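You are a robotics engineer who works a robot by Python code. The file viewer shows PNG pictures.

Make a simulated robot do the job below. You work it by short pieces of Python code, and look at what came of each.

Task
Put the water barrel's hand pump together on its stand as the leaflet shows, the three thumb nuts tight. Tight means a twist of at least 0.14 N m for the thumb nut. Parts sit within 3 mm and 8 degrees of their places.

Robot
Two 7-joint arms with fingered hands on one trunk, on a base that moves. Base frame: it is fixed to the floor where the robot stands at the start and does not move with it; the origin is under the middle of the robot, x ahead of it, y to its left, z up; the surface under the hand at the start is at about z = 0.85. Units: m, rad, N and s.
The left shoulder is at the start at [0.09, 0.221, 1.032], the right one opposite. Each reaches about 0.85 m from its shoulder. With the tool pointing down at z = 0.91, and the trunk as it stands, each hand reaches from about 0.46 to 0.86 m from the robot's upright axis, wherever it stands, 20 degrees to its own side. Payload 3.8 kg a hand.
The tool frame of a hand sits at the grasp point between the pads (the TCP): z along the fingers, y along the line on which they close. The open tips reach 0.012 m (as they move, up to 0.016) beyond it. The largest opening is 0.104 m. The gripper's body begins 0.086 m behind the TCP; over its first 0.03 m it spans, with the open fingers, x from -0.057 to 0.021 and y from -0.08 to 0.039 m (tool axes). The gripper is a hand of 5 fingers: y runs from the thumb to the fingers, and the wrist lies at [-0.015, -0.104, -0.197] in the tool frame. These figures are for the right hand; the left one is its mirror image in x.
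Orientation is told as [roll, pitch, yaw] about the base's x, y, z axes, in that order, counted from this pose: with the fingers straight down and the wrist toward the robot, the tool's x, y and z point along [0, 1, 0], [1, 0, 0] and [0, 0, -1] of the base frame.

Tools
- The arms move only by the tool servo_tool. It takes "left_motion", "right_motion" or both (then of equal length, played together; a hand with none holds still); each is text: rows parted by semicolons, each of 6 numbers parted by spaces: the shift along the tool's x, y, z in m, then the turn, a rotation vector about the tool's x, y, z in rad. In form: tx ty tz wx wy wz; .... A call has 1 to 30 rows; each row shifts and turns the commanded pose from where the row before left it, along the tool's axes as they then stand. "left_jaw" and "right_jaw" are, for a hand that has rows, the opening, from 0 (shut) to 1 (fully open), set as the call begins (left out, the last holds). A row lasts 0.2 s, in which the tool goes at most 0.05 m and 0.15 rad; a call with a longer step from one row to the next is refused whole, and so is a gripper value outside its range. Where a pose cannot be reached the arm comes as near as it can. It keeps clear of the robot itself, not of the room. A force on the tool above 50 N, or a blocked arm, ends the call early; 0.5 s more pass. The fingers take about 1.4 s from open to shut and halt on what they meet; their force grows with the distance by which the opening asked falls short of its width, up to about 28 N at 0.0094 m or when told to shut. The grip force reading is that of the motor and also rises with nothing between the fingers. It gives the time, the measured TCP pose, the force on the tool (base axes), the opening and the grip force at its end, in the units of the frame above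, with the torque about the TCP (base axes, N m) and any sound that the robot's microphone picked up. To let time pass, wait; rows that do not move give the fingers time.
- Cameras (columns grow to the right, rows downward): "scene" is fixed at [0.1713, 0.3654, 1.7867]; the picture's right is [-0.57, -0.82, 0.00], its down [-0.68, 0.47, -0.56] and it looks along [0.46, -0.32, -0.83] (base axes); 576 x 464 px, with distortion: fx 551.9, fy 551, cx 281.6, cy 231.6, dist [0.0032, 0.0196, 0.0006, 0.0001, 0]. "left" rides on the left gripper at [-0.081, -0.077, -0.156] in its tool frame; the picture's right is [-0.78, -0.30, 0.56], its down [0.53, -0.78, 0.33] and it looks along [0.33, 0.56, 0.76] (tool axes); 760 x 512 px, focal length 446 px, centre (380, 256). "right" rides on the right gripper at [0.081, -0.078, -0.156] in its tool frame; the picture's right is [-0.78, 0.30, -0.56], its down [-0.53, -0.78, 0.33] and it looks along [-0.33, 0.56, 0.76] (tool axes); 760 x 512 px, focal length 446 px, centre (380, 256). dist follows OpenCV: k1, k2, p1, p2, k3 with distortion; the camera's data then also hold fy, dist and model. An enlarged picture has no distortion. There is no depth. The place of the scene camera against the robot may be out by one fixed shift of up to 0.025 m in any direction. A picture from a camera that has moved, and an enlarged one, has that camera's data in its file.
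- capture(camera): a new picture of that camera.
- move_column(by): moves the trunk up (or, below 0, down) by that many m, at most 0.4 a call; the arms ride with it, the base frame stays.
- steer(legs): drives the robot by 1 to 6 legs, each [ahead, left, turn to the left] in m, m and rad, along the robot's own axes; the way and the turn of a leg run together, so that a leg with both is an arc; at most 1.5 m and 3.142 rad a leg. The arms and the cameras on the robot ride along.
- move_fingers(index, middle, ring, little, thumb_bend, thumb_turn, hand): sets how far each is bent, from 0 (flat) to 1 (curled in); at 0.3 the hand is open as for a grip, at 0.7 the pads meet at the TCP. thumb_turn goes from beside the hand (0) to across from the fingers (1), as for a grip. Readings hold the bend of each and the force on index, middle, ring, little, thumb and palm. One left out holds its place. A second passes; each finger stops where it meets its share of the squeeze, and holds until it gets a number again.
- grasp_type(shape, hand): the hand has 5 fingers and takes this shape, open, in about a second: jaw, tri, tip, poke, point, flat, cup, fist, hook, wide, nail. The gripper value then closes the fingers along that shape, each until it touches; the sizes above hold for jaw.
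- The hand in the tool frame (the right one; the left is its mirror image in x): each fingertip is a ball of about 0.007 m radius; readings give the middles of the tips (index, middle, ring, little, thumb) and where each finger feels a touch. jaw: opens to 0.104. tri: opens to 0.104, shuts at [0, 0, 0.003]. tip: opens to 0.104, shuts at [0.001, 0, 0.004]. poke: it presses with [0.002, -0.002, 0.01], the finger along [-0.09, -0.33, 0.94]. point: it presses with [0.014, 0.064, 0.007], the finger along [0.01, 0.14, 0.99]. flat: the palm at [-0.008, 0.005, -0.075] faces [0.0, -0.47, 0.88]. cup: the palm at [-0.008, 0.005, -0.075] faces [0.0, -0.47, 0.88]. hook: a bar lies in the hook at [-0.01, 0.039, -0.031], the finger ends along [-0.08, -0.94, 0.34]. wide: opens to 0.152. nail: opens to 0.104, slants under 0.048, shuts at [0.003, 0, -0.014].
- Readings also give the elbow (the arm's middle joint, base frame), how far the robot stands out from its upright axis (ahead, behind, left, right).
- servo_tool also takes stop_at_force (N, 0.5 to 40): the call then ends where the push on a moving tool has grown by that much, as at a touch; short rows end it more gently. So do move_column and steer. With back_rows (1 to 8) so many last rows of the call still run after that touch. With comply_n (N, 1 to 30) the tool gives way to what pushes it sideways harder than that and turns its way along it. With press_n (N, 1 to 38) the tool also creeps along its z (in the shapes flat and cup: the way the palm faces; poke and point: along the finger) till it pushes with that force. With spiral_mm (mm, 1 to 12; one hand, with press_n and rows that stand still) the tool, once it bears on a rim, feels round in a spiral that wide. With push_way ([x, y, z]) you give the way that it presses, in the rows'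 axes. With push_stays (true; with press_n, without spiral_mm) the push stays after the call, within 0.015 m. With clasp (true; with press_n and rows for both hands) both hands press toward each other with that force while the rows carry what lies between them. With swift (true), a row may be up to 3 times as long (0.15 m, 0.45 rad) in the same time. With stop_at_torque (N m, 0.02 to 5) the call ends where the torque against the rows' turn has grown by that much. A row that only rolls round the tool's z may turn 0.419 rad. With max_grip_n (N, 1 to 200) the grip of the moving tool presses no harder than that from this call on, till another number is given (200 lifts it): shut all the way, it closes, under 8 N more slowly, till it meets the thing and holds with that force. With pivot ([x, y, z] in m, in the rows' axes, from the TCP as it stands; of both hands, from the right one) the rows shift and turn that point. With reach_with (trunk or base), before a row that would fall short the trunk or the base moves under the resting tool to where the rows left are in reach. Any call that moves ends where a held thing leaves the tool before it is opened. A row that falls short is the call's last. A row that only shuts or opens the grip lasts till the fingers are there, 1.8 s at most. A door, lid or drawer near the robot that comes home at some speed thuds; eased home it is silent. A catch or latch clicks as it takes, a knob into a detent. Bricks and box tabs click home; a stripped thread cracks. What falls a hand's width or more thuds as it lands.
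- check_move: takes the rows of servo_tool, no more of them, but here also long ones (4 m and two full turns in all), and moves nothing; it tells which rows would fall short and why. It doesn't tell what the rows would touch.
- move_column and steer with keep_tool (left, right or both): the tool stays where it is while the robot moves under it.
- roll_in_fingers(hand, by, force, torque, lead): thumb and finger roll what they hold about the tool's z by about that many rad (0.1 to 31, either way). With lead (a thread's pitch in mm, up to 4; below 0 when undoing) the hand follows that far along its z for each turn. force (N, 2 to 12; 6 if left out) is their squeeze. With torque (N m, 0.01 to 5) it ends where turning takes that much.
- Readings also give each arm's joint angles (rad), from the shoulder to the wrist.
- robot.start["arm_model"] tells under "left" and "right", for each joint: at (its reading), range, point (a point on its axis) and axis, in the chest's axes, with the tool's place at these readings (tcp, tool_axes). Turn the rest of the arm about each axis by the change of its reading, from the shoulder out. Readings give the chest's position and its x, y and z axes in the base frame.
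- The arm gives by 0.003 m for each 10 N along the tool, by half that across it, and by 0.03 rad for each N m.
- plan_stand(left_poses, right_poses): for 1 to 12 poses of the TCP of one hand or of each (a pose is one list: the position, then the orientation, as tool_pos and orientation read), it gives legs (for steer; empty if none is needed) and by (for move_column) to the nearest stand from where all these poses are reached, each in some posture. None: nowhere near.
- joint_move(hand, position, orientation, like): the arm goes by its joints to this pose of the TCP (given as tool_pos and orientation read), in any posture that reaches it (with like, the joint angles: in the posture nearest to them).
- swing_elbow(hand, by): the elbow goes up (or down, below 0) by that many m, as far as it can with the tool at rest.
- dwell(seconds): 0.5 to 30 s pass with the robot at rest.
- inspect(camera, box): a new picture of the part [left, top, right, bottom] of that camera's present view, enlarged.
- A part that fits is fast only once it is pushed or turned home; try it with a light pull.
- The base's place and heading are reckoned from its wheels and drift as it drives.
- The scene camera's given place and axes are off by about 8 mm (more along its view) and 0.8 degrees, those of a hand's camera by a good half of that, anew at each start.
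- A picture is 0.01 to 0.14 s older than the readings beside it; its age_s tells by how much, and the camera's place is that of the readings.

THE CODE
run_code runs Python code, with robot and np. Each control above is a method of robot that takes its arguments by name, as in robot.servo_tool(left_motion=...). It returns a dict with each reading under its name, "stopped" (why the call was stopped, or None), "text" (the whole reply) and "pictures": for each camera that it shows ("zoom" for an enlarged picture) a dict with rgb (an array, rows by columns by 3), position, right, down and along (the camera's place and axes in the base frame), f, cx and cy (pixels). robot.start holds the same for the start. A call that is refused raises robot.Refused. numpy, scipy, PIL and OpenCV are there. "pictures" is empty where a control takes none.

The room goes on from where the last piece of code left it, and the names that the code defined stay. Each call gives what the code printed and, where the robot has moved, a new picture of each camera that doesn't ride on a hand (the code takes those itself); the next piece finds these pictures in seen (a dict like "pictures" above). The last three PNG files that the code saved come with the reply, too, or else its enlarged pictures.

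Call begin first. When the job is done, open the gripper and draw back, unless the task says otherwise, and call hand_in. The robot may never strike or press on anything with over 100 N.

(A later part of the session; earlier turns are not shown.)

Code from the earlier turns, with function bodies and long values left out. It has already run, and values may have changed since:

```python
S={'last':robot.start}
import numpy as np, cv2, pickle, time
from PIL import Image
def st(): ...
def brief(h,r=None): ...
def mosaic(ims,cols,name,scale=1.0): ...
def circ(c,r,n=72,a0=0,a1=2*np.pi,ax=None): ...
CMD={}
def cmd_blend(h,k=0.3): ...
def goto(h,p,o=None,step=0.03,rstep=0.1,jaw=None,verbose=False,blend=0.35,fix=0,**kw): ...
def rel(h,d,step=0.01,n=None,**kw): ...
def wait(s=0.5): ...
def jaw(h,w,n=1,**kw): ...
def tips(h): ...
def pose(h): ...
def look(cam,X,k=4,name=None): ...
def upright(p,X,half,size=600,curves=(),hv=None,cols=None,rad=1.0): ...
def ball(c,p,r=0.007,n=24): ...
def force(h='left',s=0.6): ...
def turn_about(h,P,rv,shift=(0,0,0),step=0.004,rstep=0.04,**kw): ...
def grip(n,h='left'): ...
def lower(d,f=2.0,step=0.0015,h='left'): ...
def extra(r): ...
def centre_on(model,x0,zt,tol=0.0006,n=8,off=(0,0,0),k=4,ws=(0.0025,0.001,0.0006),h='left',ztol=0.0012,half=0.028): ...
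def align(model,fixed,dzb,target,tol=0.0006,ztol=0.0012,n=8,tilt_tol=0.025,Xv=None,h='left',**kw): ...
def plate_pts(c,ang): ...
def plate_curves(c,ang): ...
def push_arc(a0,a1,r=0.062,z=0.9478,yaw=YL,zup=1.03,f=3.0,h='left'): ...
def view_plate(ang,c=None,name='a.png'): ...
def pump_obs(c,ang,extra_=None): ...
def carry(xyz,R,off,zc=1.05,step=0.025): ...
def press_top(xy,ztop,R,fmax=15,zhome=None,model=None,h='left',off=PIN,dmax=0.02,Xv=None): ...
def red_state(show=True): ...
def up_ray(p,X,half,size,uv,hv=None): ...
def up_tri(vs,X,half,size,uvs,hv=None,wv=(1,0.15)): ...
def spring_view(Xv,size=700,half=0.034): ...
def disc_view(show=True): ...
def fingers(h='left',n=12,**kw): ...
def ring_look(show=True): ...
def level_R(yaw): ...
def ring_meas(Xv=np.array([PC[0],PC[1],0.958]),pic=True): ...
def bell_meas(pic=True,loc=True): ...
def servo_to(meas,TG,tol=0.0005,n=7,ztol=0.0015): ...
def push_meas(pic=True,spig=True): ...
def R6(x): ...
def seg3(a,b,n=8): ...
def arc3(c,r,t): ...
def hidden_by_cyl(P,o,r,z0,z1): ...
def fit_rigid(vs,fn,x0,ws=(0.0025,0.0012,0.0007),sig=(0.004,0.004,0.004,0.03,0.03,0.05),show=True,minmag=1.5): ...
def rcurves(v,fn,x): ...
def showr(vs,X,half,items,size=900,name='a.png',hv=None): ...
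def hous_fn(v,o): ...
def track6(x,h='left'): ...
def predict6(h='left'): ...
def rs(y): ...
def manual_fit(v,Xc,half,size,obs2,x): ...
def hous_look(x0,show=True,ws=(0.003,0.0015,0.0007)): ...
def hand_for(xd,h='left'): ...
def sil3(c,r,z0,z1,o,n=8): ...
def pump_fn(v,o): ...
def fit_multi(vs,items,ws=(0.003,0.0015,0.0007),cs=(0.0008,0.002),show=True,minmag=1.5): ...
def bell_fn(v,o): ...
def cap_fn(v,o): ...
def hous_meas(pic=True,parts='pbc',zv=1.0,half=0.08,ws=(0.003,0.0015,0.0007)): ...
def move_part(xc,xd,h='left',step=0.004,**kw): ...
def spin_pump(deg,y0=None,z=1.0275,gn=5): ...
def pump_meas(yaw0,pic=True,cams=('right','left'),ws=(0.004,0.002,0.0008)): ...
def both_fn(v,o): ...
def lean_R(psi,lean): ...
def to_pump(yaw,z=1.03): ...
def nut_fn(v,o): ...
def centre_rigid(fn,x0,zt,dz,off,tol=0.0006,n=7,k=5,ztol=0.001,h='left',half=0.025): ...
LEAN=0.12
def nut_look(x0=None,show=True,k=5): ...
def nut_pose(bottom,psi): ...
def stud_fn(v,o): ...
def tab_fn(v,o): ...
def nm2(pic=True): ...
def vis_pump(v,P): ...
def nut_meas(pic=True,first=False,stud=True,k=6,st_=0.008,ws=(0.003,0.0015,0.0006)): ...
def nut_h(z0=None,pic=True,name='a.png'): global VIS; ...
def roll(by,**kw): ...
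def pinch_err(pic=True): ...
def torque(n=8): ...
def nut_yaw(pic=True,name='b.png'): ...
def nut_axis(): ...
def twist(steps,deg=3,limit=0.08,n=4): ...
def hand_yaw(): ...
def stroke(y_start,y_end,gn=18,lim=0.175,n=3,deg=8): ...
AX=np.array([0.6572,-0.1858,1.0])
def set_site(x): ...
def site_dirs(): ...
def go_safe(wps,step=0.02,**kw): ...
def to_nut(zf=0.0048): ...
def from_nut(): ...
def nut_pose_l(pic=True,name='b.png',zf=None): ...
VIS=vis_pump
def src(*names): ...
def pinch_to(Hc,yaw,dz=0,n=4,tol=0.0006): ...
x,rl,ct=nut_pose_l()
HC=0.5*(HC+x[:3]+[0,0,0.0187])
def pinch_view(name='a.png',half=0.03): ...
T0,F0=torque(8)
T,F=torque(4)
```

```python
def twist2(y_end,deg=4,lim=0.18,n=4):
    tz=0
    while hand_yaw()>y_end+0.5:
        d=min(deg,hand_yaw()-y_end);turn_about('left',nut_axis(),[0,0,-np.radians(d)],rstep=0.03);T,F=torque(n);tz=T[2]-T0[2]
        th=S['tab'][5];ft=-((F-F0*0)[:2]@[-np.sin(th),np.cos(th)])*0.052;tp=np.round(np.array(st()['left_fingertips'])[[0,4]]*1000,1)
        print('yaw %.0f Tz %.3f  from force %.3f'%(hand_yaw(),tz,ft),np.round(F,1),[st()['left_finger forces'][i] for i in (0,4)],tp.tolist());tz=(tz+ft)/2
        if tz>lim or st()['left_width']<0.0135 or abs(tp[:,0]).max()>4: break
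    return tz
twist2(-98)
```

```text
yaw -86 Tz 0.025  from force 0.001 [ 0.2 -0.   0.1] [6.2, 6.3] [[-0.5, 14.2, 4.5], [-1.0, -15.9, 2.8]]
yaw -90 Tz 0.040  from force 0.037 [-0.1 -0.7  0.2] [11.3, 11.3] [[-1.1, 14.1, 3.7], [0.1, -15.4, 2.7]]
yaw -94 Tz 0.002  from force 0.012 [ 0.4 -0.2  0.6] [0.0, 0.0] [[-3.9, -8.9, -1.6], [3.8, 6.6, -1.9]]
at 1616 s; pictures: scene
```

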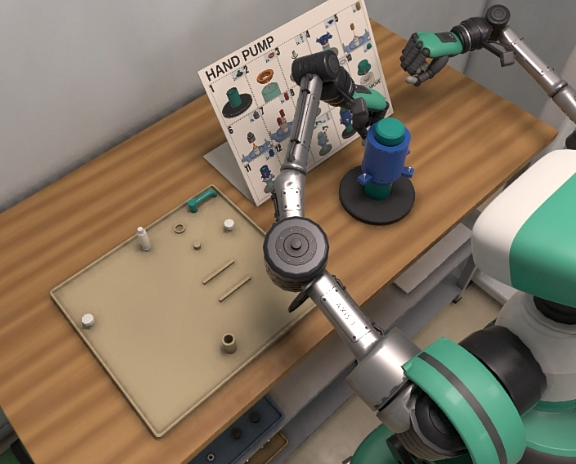

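```python
r=st();print({k:r[k] for k in r if k.startswith('left') and k not in('left_joints',)})
c=np.r_[S['stud'][:2],0.975]
vr=look('right',c,3);vl=look('left',c,2)
mosaic([upright(v,c,0.06,900) for v in (vr,vl)],2,'a.png')
```

```text
{'left_tool_pos': [0.7088, -0.1861, 0.9767], 'left_orientation': [-0.119, -0.002, -1.64], 'left_force': [0.3, -0.3, 0.7], 'left_torque': [0.0, -0.01, -0.01], 'left_width': 0.0001, 'left_finger_force': 16.0, 'left_shape': 'tip', 'left_bend': [0.75, 0.99, 1.0, 1.0, 0.75, 1.0], 'left_finger forces': [0.0, 0.1, 0.0, 0.1, 0.0, 0.0], 'left_fingertips': [[-0.0039, -0.0089, -0.0016], [0.0091, -0.0026, -0.0558], [0.0246, -0.0068, -0.0642], [0.0355, -0.0068, -0.0683], [0.0038, 0.0066, -0.0019]], 'left_joint angles': [2.039, 0.195, -1.428, 0.983, 2.162, -1.438, -0.763], 'left_elbow': [0.5135, 0.1254, 1.0922], "left joints allow a turn about the tool's z of": [0.349, -2.793], 'left_mean force': [-0.1, -0.29, -0.01], 'left_touch': [[-0.0006, 0.01, 0.0039], None, None, None, [0.0007, -0.0102, 0.003]], 'left hand out of reach, approached as far as the arm can': 'row 1 (row 1: the arm is stretched; short by 0.016 m and 0.0 rad)'}
at 1616 s; pictures: a.png
```

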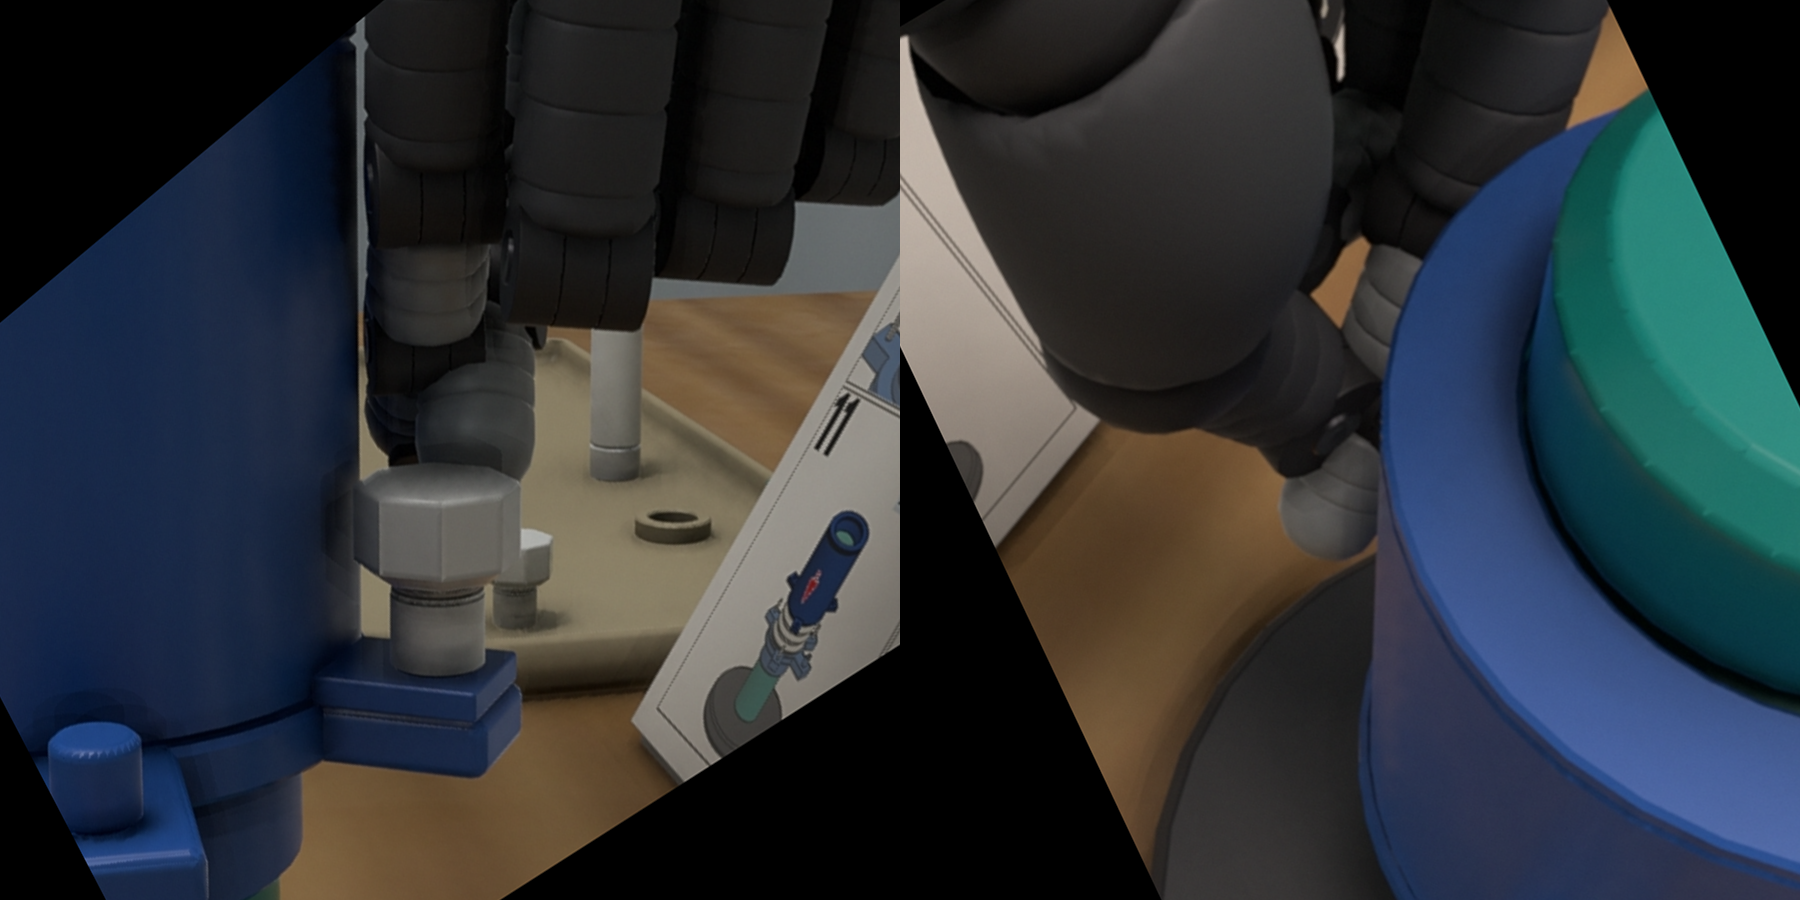

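```python
rel('left',[0.003,0,0.0],step=0.002);rel('left',[0.001,0,0.022],step=0.005,stop_at_force=3);wait()
jaw('left',0.031,max_grip_n=12);wait(1.0);print(brief('left'),force())
V0=VIS;VIS=None
XPU=pump_meas(-22,ws=(0.006,0.003,0.0015,0.0008));VIS=V0
```

```text
left pos [ 0.7124 -0.1872  0.9982] rpy [-0.119 -0.002 -1.64 ] F [-0.2, -0.6, -0.6] T [-0.01, -0.03, -0.05] w 0.0295 grip 0.0 ff [0.0, 0.1, 0.0, 0.0, 0.1, 0.0] stop=None [ 0.29 -0.18 -0.08]
r 0 bot:0.16(21) sil:0.12(23) tab0:0.09(26) tab2:0.48(2) stud0:0.26(9)
l 0 bot:0.12(30) sil:0.04(16) tab1:0.43(18) capb:0.31(16) hole:0.38(6) captop:0.10(13) stud1:0.35(16)
right dv [ 1.1 -0.4 -0.6  1.8  1.2  1.3]
left dv [-0.6  0.3 -0.4  0.5 -0.9 -0.2]
pump [ 0.6574 -0.1844  0.9502  0.0011  0.0004] yaw -23.67
at 1622 s; pictures: scene, a.png
```

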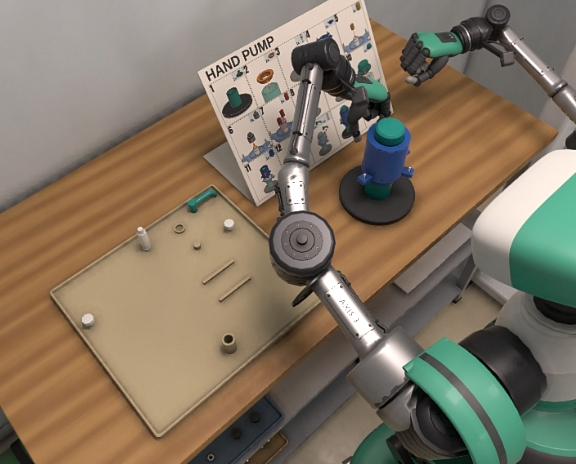

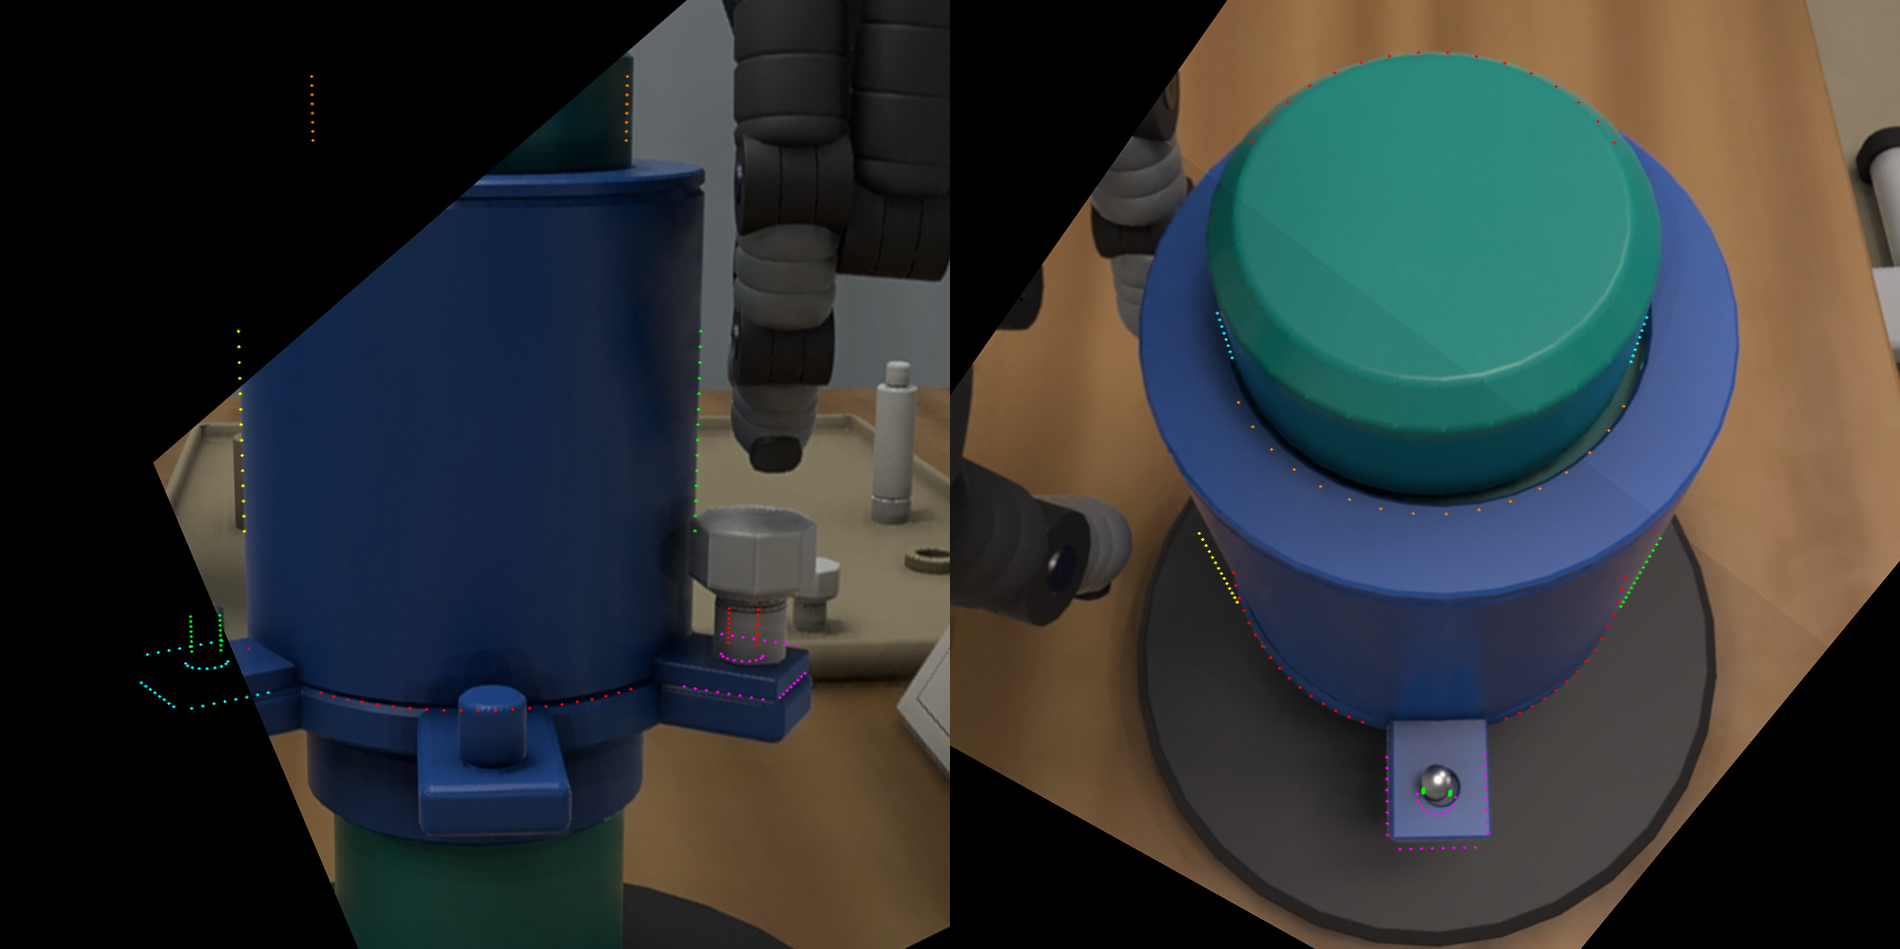

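```python
def site(th,r=0.0530,z=0.9735):
    a=np.radians(th);return np.array([AX[0]+r*np.cos(a),AX[1]+r*np.sin(a),z])
def hand_at(th,dl,z,r=0.0535):
    R=lean_R(np.radians(th-90-dl),LEAN);return site(th,r,z)-R@np.array([0,0,0.0037]),R
print(AX)
w=hand_at(-23.7,-13,0.993,0.055)
print(go_safe([w],step=0.005,stop_at_force=2.5));wait();cmd_blend('left',0.4)
c=site(-23.7);vr=look('right',c,4);vr['dv']=S['dvr'].copy();T=tips('left')
Image.fromarray(upright(vr,c+[0,0,0.01],0.04,800,[ball(T[i],vr) for i in (0,4)]+[circ(c+[0,0,0.0048],0.0098,30)])).save('a.png')
print(brief('left'),T[[0,4]])
```

```text
[ 0.6572 -0.1858  1.    ]
True
left pos [ 0.7092 -0.2114  0.9956] rpy [-0.122 -0.002 -1.764] F [-0.5, 0.1, 0.1] T [-0.01, 0.05, 0.0] w 0.0295 grip 0.0 ff [0.1, 0.1, 0.1, 0.0, 0.1, 0.0] stop=None [[ 0.7034 -0.2307  0.9914]
 [ 0.7128 -0.185   0.9927]]
at 1624 s; pictures: scene, a.png
```

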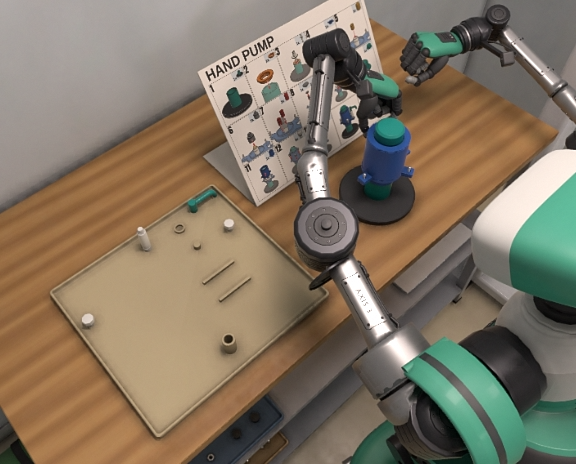

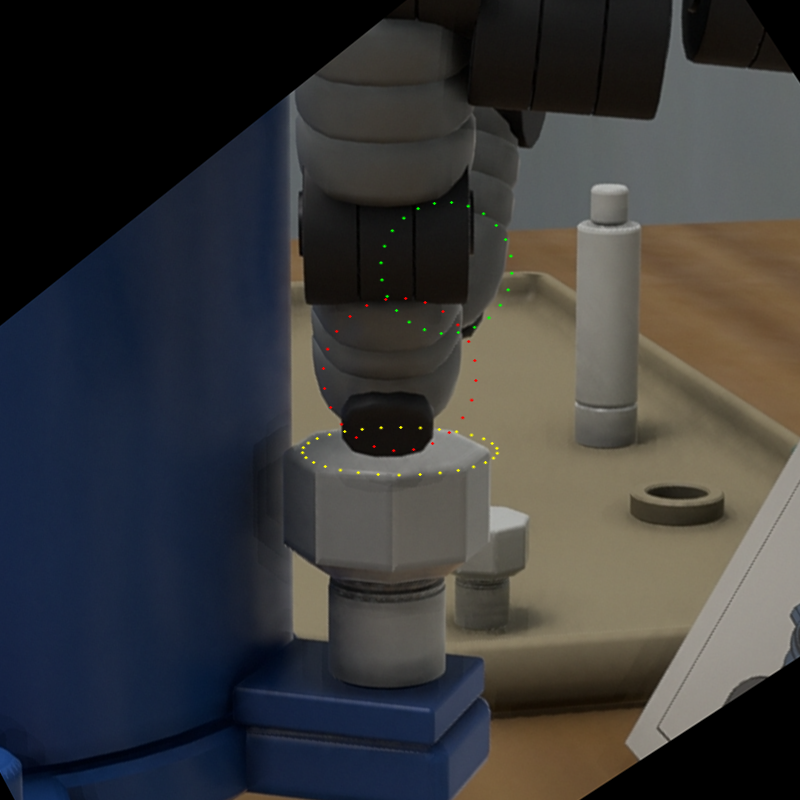

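```python
ok=go_safe([hand_at(-23.7,-13,0.9725,0.0545)],step=0.003,stop_at_force=2);wait();print(ok,brief('left'))
if ok:
    for th_,dl_ in ((-18,-10),(-12,-7),(-6,-4),(0,-1),(5,1),(9.5,2)):
        r=goto('left',*hand_at(th_,dl_,0.9725,0.0535),step=0.0015,rstep=0.03,blend=0,stop_at_force=2.5)
        if r['stopped']: print(r['stopped']);break
    wait();print(brief('left'),force())
    go_safe([hand_at(4.5,8,0.9725,0.0535)],step=0.002,stop_at_force=2);go_safe([hand_at(4.5,11,0.990,0.0535)],step=0.004,stop_at_force=2);wait()
    V0=VIS;VIS=None
    XPU=pump_meas(4,ws=(0.006,0.003,0.0015,0.0008));VIS=V0
```

```text
True left pos [ 0.7084 -0.21    0.9777] rpy [-0.117  0.005 -1.755] F [0.2, 0.7, -0.5] T [0.02, 0.01, -0.04] w 0.0295 grip 0.0 ff [0.1, 0.0, 0.0, 0.0, 0.0, 0.1] stop=None
left pos [ 0.7117 -0.179   0.9785] rpy [-0.12   0.003 -1.447] F [-0.4, -0.5, 0.0] T [0.0, 0.01, 0.0] w 0.0313 grip 0.0 ff [0.3, 0.0, 0.0, 0.0, 0.1, 0.0] stop=None [ 0.38 -0.53  0.02]
r 0 bot:0.33(19) sil:0.10(24) tab0:0.10(28) tab2:0.17(23) capb:0.71(8) stud0:0.67(4) stud2:0.07(16)
l 0 bot:0.34(23) sil:0.11(19) tab0:0.15(19) tab1:0.42(18) capb:0.06(15) hole:0.59(7) captop:0.08(13) stud0:0.11(9) stud1:0.46(12)
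right dv [ 1.1 -0.4 -0.6  3.1  0.5  0. ]
left dv [-0.8  0.7 -0.7 -0.3 -0.4  1.7]
pump [ 0.6572 -0.1846  0.9502 -0.0011  0.0043] yaw 5.30
at 1638 s; pictures: scene, a.png
```

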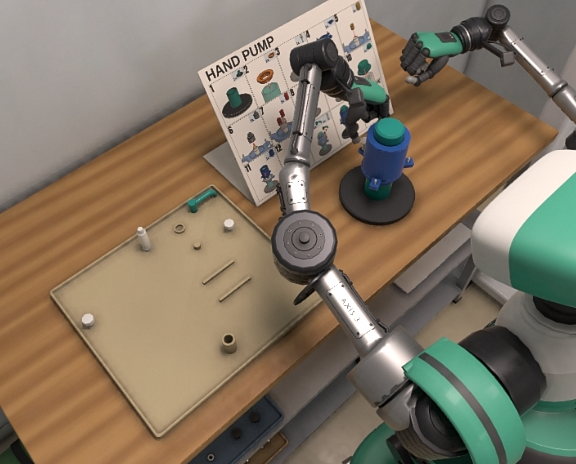

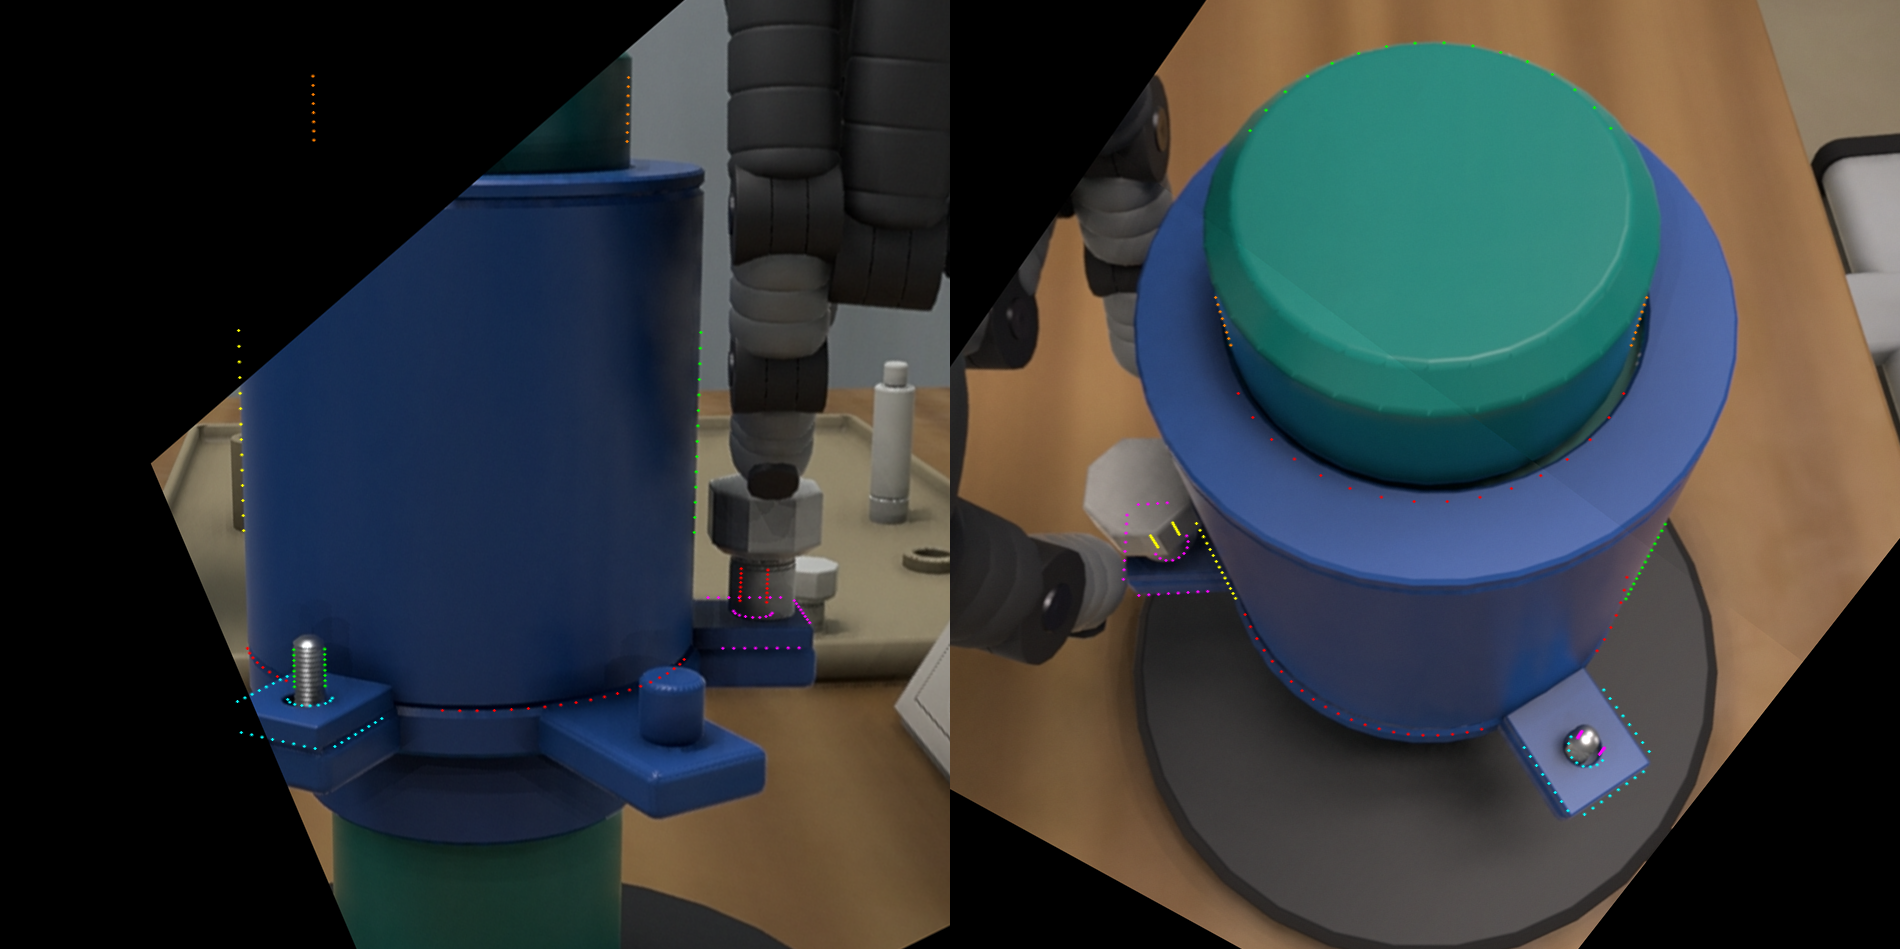

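```python
XPU[:2]=[0.6576,-0.1850];set_site(XPU)
z=nut_h(0.0048)
x,rl,ct=nut_pose_l();print(S['stud'],x,brief('left'))
```

```text
nut foot 4.70 mm over the plate, pump yaw 4.9
nut yaw 26.3, on pump 21.5 (mod 45), flats vs pinch 10.2, inliers 26, centre in tool [-0.2 -0.1 20.3]
[ 0.7098 -0.1813  0.95    0.      0.      0.    ] [ 0.7085 -0.1819  0.9547 -0.     -0.0001 -0.3259] left pos [ 0.7118 -0.1844  0.9935] rpy [-0.119  0.004 -1.684] F [-0.1, 0.2, 0.5] T [-0.02, 0.01, 0.04] w 0.0296 grip 0.1 ff [0.0, 0.0, 0.0, 0.0, 0.1, 0.0] stop=None
at 1638 s; pictures: a.png, b.png
```

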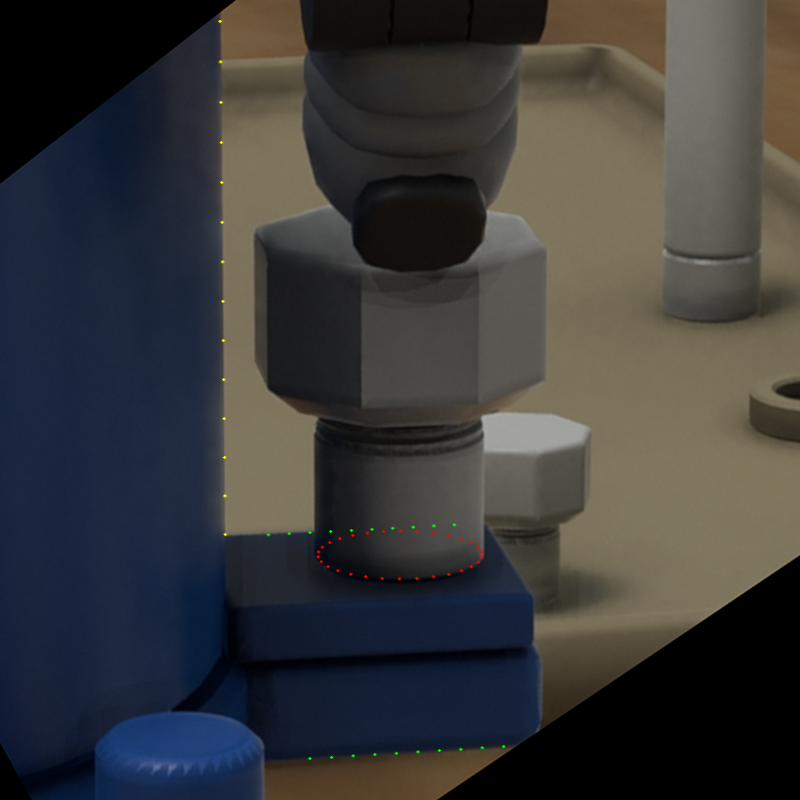

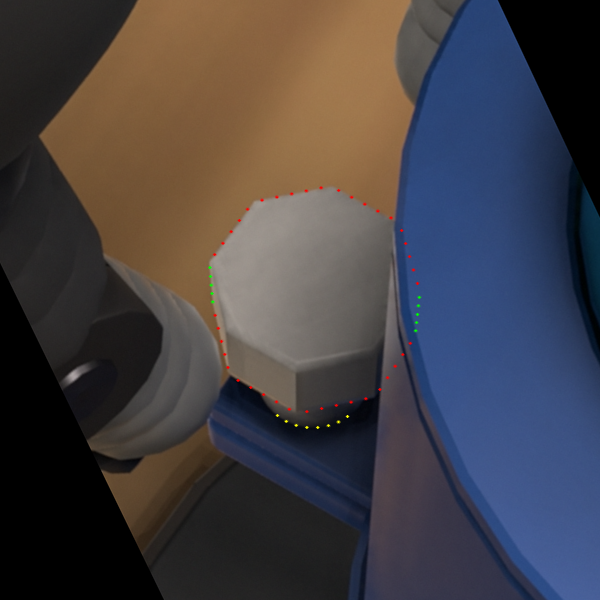

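```python
def tlog(n=3):
    T=[];F=[]
    for i in range(n):
        r=wait(0.5);T.append(r['left_torque']);F.append(r['left_mean force'])
    T=np.mean(T,0);F=np.mean(F,0);tp=np.array(r['left_fingertips'])[[0,4]]*1000;tc=r.get('left_touch') or [None]*5
    th=S['tab'][5];ft=-(F[:2]@[-np.sin(th),np.cos(th)])*0.052
    print('yaw %.0f Tz %.3f/%.3f'%(hand_yaw(),T[2],ft),'F',np.round(F,1),'w %.1f'%(r['left_width']*1000),'ff',[r['left_finger forces'][i] for i in (0,4)],'tips',np.round(tp,1).tolist(),'touch',[None if tc[i] is None else np.round(np.array(tc[i])*1000-tp[k],1).tolist() for k,i in enumerate((0,4))],'bend',r['left_bend'][0],r['left_bend'][4])
    return T[2],ft,tp,r
HC=np.r_[0.5*(x[:2]+S['stud'][:2]),0.9734]
pinch_to(HC,-82,0.010);pinch_to(HC,-82,-0.003)
e=pinch_view();tlog(4)
```

```text
pinch err (tool) mm [0.3 0.4 3.1] yaw -82.1
pinch err (tool) mm [-0.2 -1.   4.3] yaw -82.1
head - pinch mm [0.4 0.5 2.1]
yaw -82 Tz 0.000/-0.001 F [ 0.3  0.  -0. ] w 29.6 ff [0.0, 0.1] tips [[-0.1, 23.3, 3.8], [0.0, -24.8, 2.9]] touch [None, None] bend 0.57 0.58
at 1648 s; pictures: scene, a.png
```

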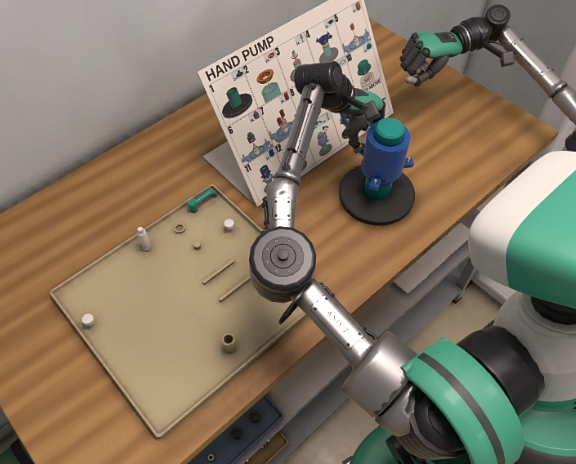

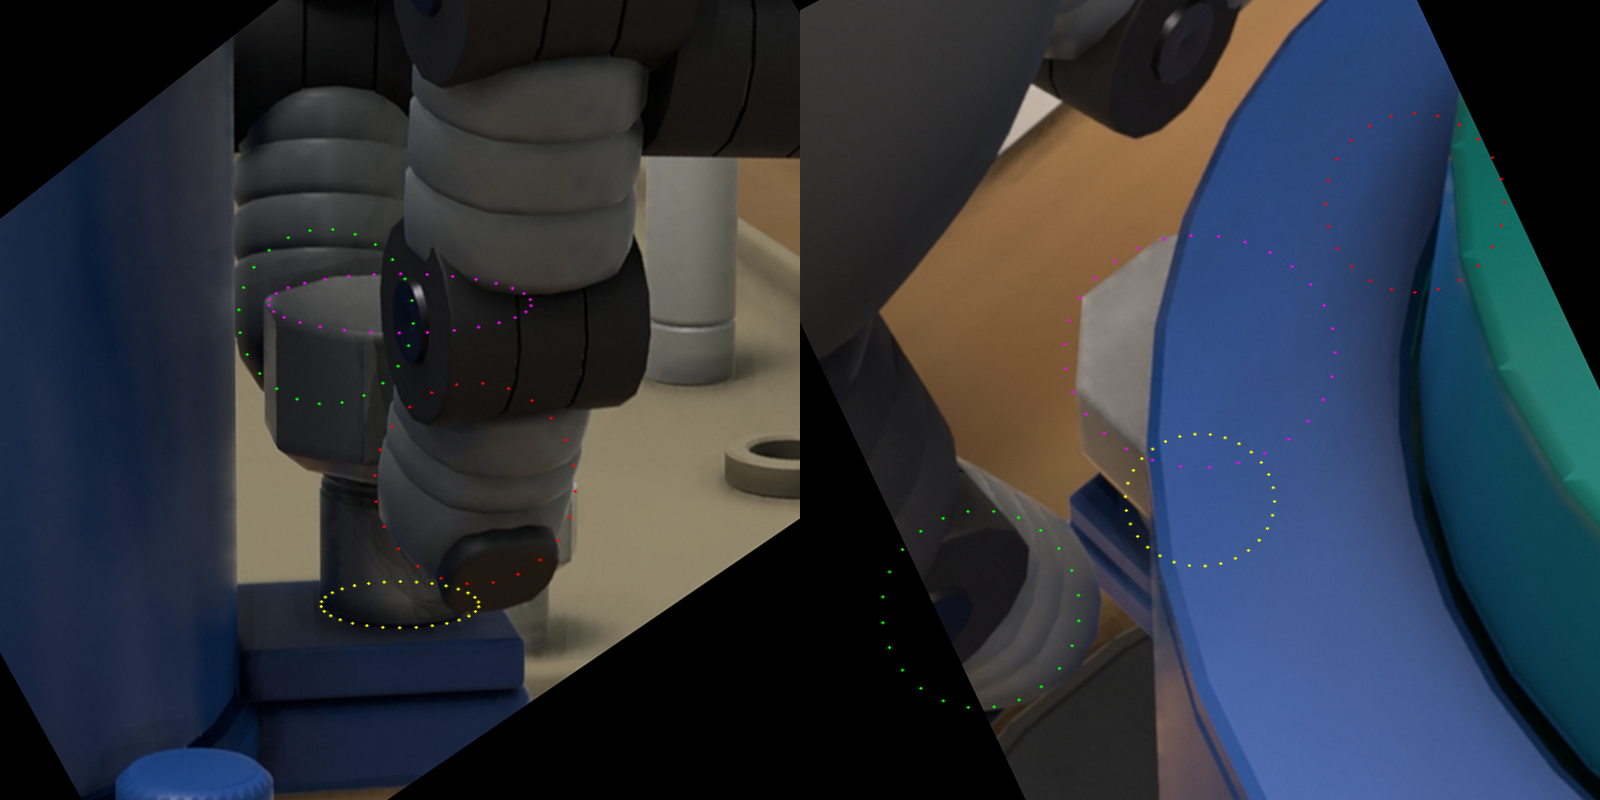

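```python
jaw('left',0.014,max_grip_n=20);wait(1.0);tlog(2);tlog(2)
jaw('left',0.0105,max_grip_n=20);wait(1.0);tlog(2);tlog(2);print(st()['left_finger_force'])
```

```text
yaw -82 Tz 0.005/-0.002 F [-0.1  0.   0. ] w 17.1 ff [7.6, 7.9] tips [[-1.0, 12.9, 4.4], [0.3, -16.9, 2.3]] touch [[1.0, -4.2, -0.3], [-0.7, 4.8, 0.9]] bend 0.64 0.62
yaw -82 Tz -0.005/0.004 F [-0.2 -0.1 -0. ] w 16.2 ff [6.9, 6.8] tips [[-1.2, 14.3, 4.1], [0.3, -16.9, 2.3]] touch [[1.3, -5.2, 0.4], [-1.1, 5.0, 1.4]] bend 0.64 0.62
yaw -82 Tz 0.040/0.008 F [ 0.2 -0.1 -0. ] w 15.7 ff [13.3, 13.3] tips [[-1.4, 13.8, 3.9], [-2.2, -17.2, 1.7]] touch [[0.0, -5.3, 0.0], [1.4, 6.0, 0.7]] bend 0.65 0.62
yaw -82 Tz 0.020/0.020 F [ 0.6 -0.3 -0.1] w 14.8 ff [12.5, 12.2] tips [[-2.5, 12.5, 3.5], [-1.4, -16.1, 1.9]] touch [[1.4, -3.6, 0.0], [1.5, 5.3, 1.0]] bend 0.64 0.62
13.5
at 1656 s; pictures: scene
```

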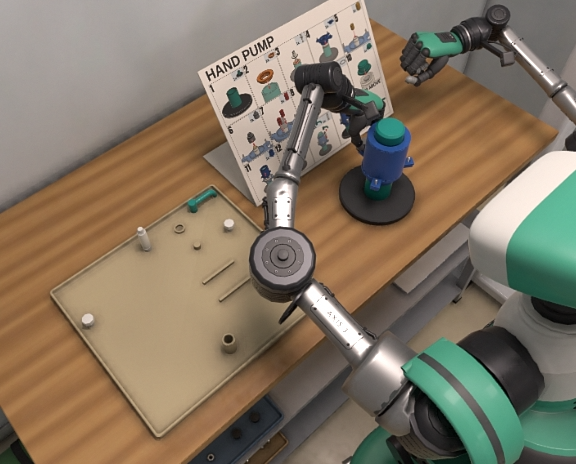

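```python
pinch_view();tlog(1);tlog(1);tlog(1)
print(st()['text'])
```

```text
head - pinch mm [ 2.1 -0.1  1.5]
yaw -82 Tz 0.050/0.028 F [ 0.8 -0.5 -0.4] w 14.9 ff [12.3, 11.9] tips [[-2.5, 12.5, 3.5], [-1.4, -16.1, 1.9]] touch [[1.4, -3.6, 0.2], [0.4, 5.5, 0.8]] bend 0.64 0.62
yaw -82 Tz 0.020/0.043 F [ 0.7 -0.8 -0.1] w 14.9 ff [12.4, 12.0] tips [[-2.5, 12.5, 3.5], [-1.4, -16.1, 1.9]] touch [[0.7, -3.7, -0.2], [0.7, 5.5, 1.4]] bend 0.64 0.62
yaw -82 Tz 0.020/0.020 F [ 0.7 -0.3 -0.2] w 14.9 ff [12.3, 11.9] tips [[-2.5, 12.5, 3.5], [-1.4, -16.1, 1.9]] touch [[1.7, -3.0, 0.6], [0.5, 4.9, 0.9]] bend 0.64 0.62
time_s: 1657.6
left_tool_pos: [0.711, -0.1846, 0.9744]
left_orientation: [-0.117, 0.002, -1.435]
left_force: [0.4, 0.1, 0.7]
left_mean force: [0.67, -0.32, -0.16]
left_torque: [-0.02, 0.0, 0.02]
left_width: 0.0149
left_finger_force: 13.0
left_shape: tip
left_bend: [0.64, 1.0, 1.0, 1.0, 0.62, 1.0]
left_finger forces: [12.3, 0.0, 0.0, 0.0, 11.9, 0.1]
left_fingertips: [[-0.0025, 0.0125, 0.0035], [0.0082, -0.0017, -0.0587], [0.0248, -0.0049, -0.0656], [0.0366, -0.0069, -0.0715], [-0.0014, -0.0161, 0.0019]]
left_touch: [[-0.0008, 0.0095, 0.0041], -, -, -, [-0.0009, -0.0112, 0.0028]]
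left_joint angles: [2.07, 0.291, -1.468, 1.15, 2.112, -1.297, -0.52]
left_elbow: [0.509, 0.1506, 1.0906]
right_tool_pos: [0.7952, -0.3552, 0.9758]
right_orientation: [0.005, -0.717, 1.342]
right_force: [-0.7, -0.1, 0.0]
right_mean force: [0.03, 0.32, 0.08]
right_torque: [-0.01, 0.0, -0.02]
right_width: 0.0
right_finger_force: 0.1
right_shape: fist
right_bend: [1.0, 1.0, 1.0, 1.0, 0.86, 0.85]
right_finger forces: [0.1, 0.1, 0.0, 0.0, 0.0, 0.1]
right_fingertips: [[0.0055, -0.0048, -0.0586], [-0.0107, -0.0075, -0.0568], [-0.0242, -0.0107, -0.0619], [-0.037, -0.0105, -0.0669], [0.0189, 0.0177, -0.0196]]
right_joint angles: [1.599, 0.819, -0.934, 0.955, 2.466, -1.386, -1.272]
right_elbow: [0.4394, -0.5424, 0.9876]
trunk travel left (down, up): [-0.125, 0.331]
robot x, y, heading: [0.1339, -0.1238, -0.004]
stands out: [0.711, 0.355, 0.349, 0.487]
chest position: [0.1907, -0.1232, 1.0392]
chest axes: [[0.9577, -0.0014, -0.2879], [0.0015, 1.0, 0.0001], [0.2879, -0.0006, 0.9577]]
at 1658 s; pictures: scene, a.png
```

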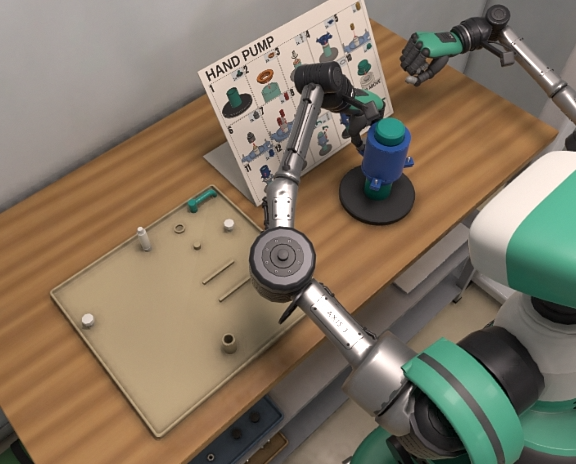

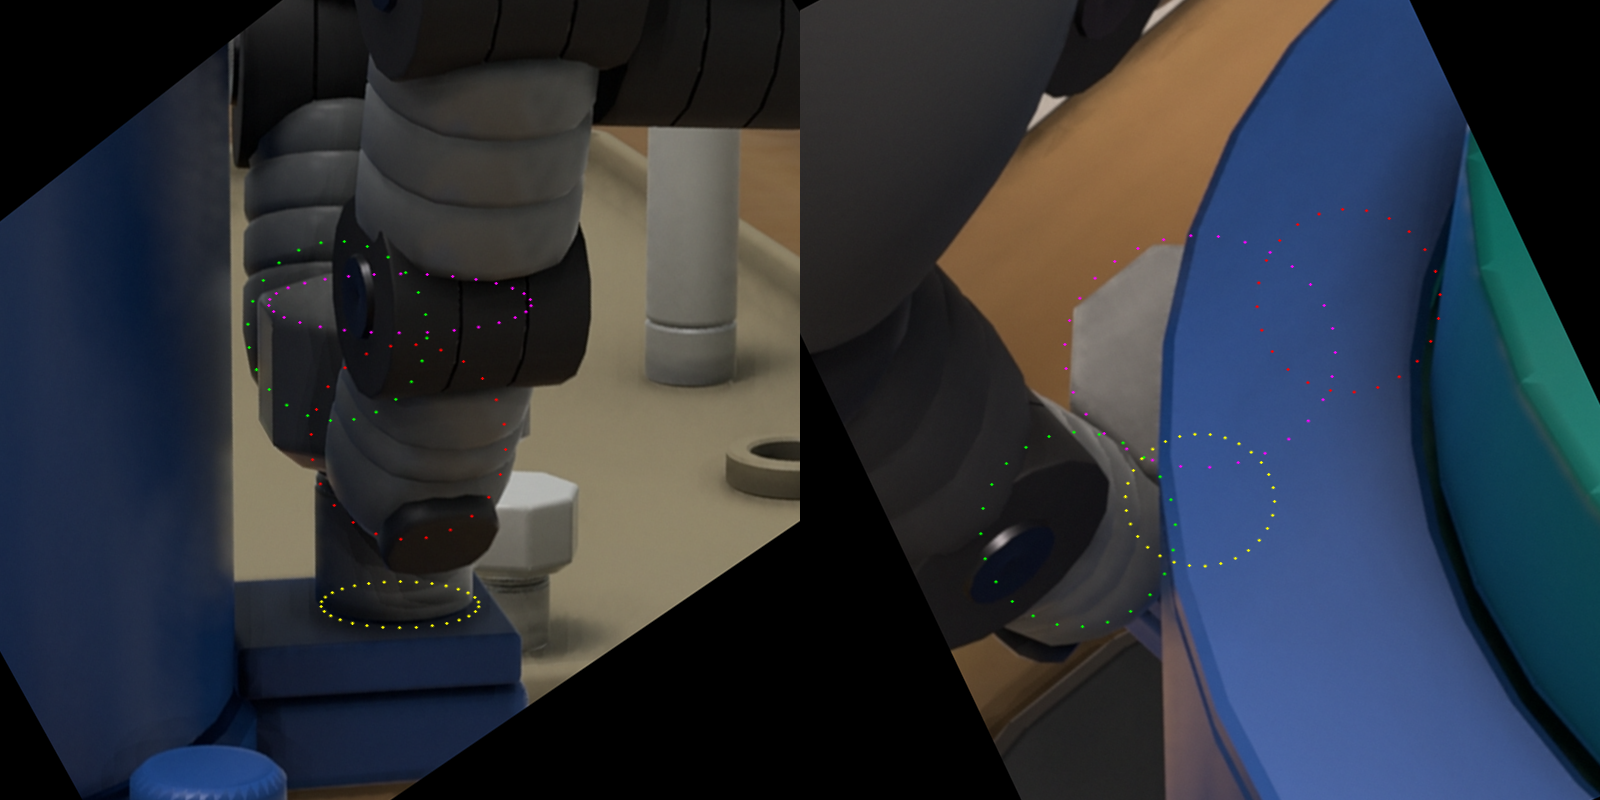

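```python
def twist3(y_end,deg=3,lim=0.18,n=3,wmin=0.0125):
    tz=0
    while hand_yaw()>y_end+0.5:
        d=min(deg,hand_yaw()-y_end);turn_about('left',nut_axis(),[0,0,-np.radians(d)],rstep=0.03);a,b,tp,r=tlog(n);tz=(a+b)/2
        if tz>lim or r['left_width']<wmin or abs(tp[:,0]).max()>5: break
    return tz
twist3(-97)
```

```text
yaw -85 Tz 0.053/0.061 F [ 1.3 -1.1  0.2] w 14.9 ff [12.5, 11.5] tips [[-2.2, 14.3, 3.6], [-2.0, -15.3, 2.6]] touch [[0.8, -5.3, 0.1], [0.0, 4.1, 0.9]] bend 0.64 0.62
yaw -88 Tz 0.067/0.069 F [ 2.4 -1.1  0.4] w 15.1 ff [12.4, 11.3] tips [[-2.2, 14.3, 3.6], [-2.0, -15.3, 2.6]] touch [[-0.1, -5.7, 0.4], [0.2, 4.5, 0.1]] bend 0.64 0.62
yaw -91 Tz 0.043/0.066 F [ 2.6 -1.  -0.1] w 15.0 ff [12.6, 11.4] tips [[-2.2, 14.3, 3.6], [-3.3, -16.6, 2.2]] touch [[0.5, -5.6, 0.2], [0.3, 5.8, 1.2]] bend 0.64 0.62
yaw -94 Tz 0.100/0.119 F [ 2.9 -2.   1.3] w 15.1 ff [12.7, 10.7] tips [[0.3, 13.7, 4.3], [-1.2, -15.3, 2.2]] touch [[-1.3, -3.9, -0.9], [-0.9, 3.9, 1.3]] bend 0.64 0.63
yaw -97 Tz 0.160/0.134 F [ 1.  -2.5  1.2] w 15.1 ff [14.8, 12.4] tips [[-0.7, 13.6, 4.0], [-1.2, -15.3, 2.2]] touch [[-0.5, -3.2, -0.8], [-0.1, 4.2, 0.5]] bend 0.64 0.63
at 1669 s; pictures: scene
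```

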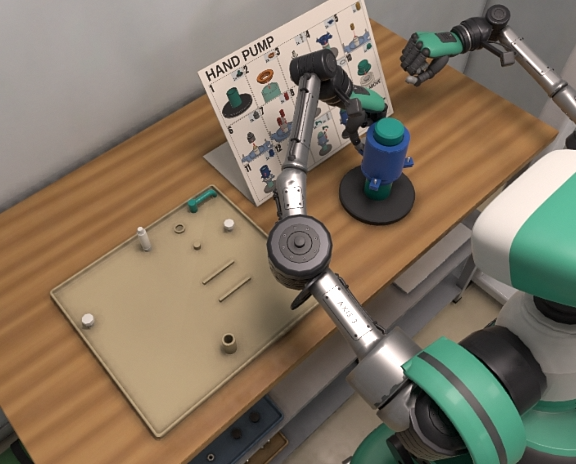

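```python
tlog(8);pinch_view();x,rl,ct=nut_pose_l()
```

```text
yaw -97 Tz 0.165/0.145 F [ 0.8 -2.7  1. ] w 15.4 ff [13.7, 11.8] tips [[-0.6, 14.3, 4.1], [-1.3, -16.1, 3.5]] touch [[-0.2, -4.8, -0.1], [0.7, 5.0, 0.2]] bend 0.64 0.63
head - pinch mm [0.7 0.2 4.1]
nut yaw 23.3, on pump 18.4 (mod 45), flats vs pinch 7.7, inliers 15, centre in tool [-1.4 -1.1 -0.2]
at 1673 s; pictures: scene, a.png, b.png
```

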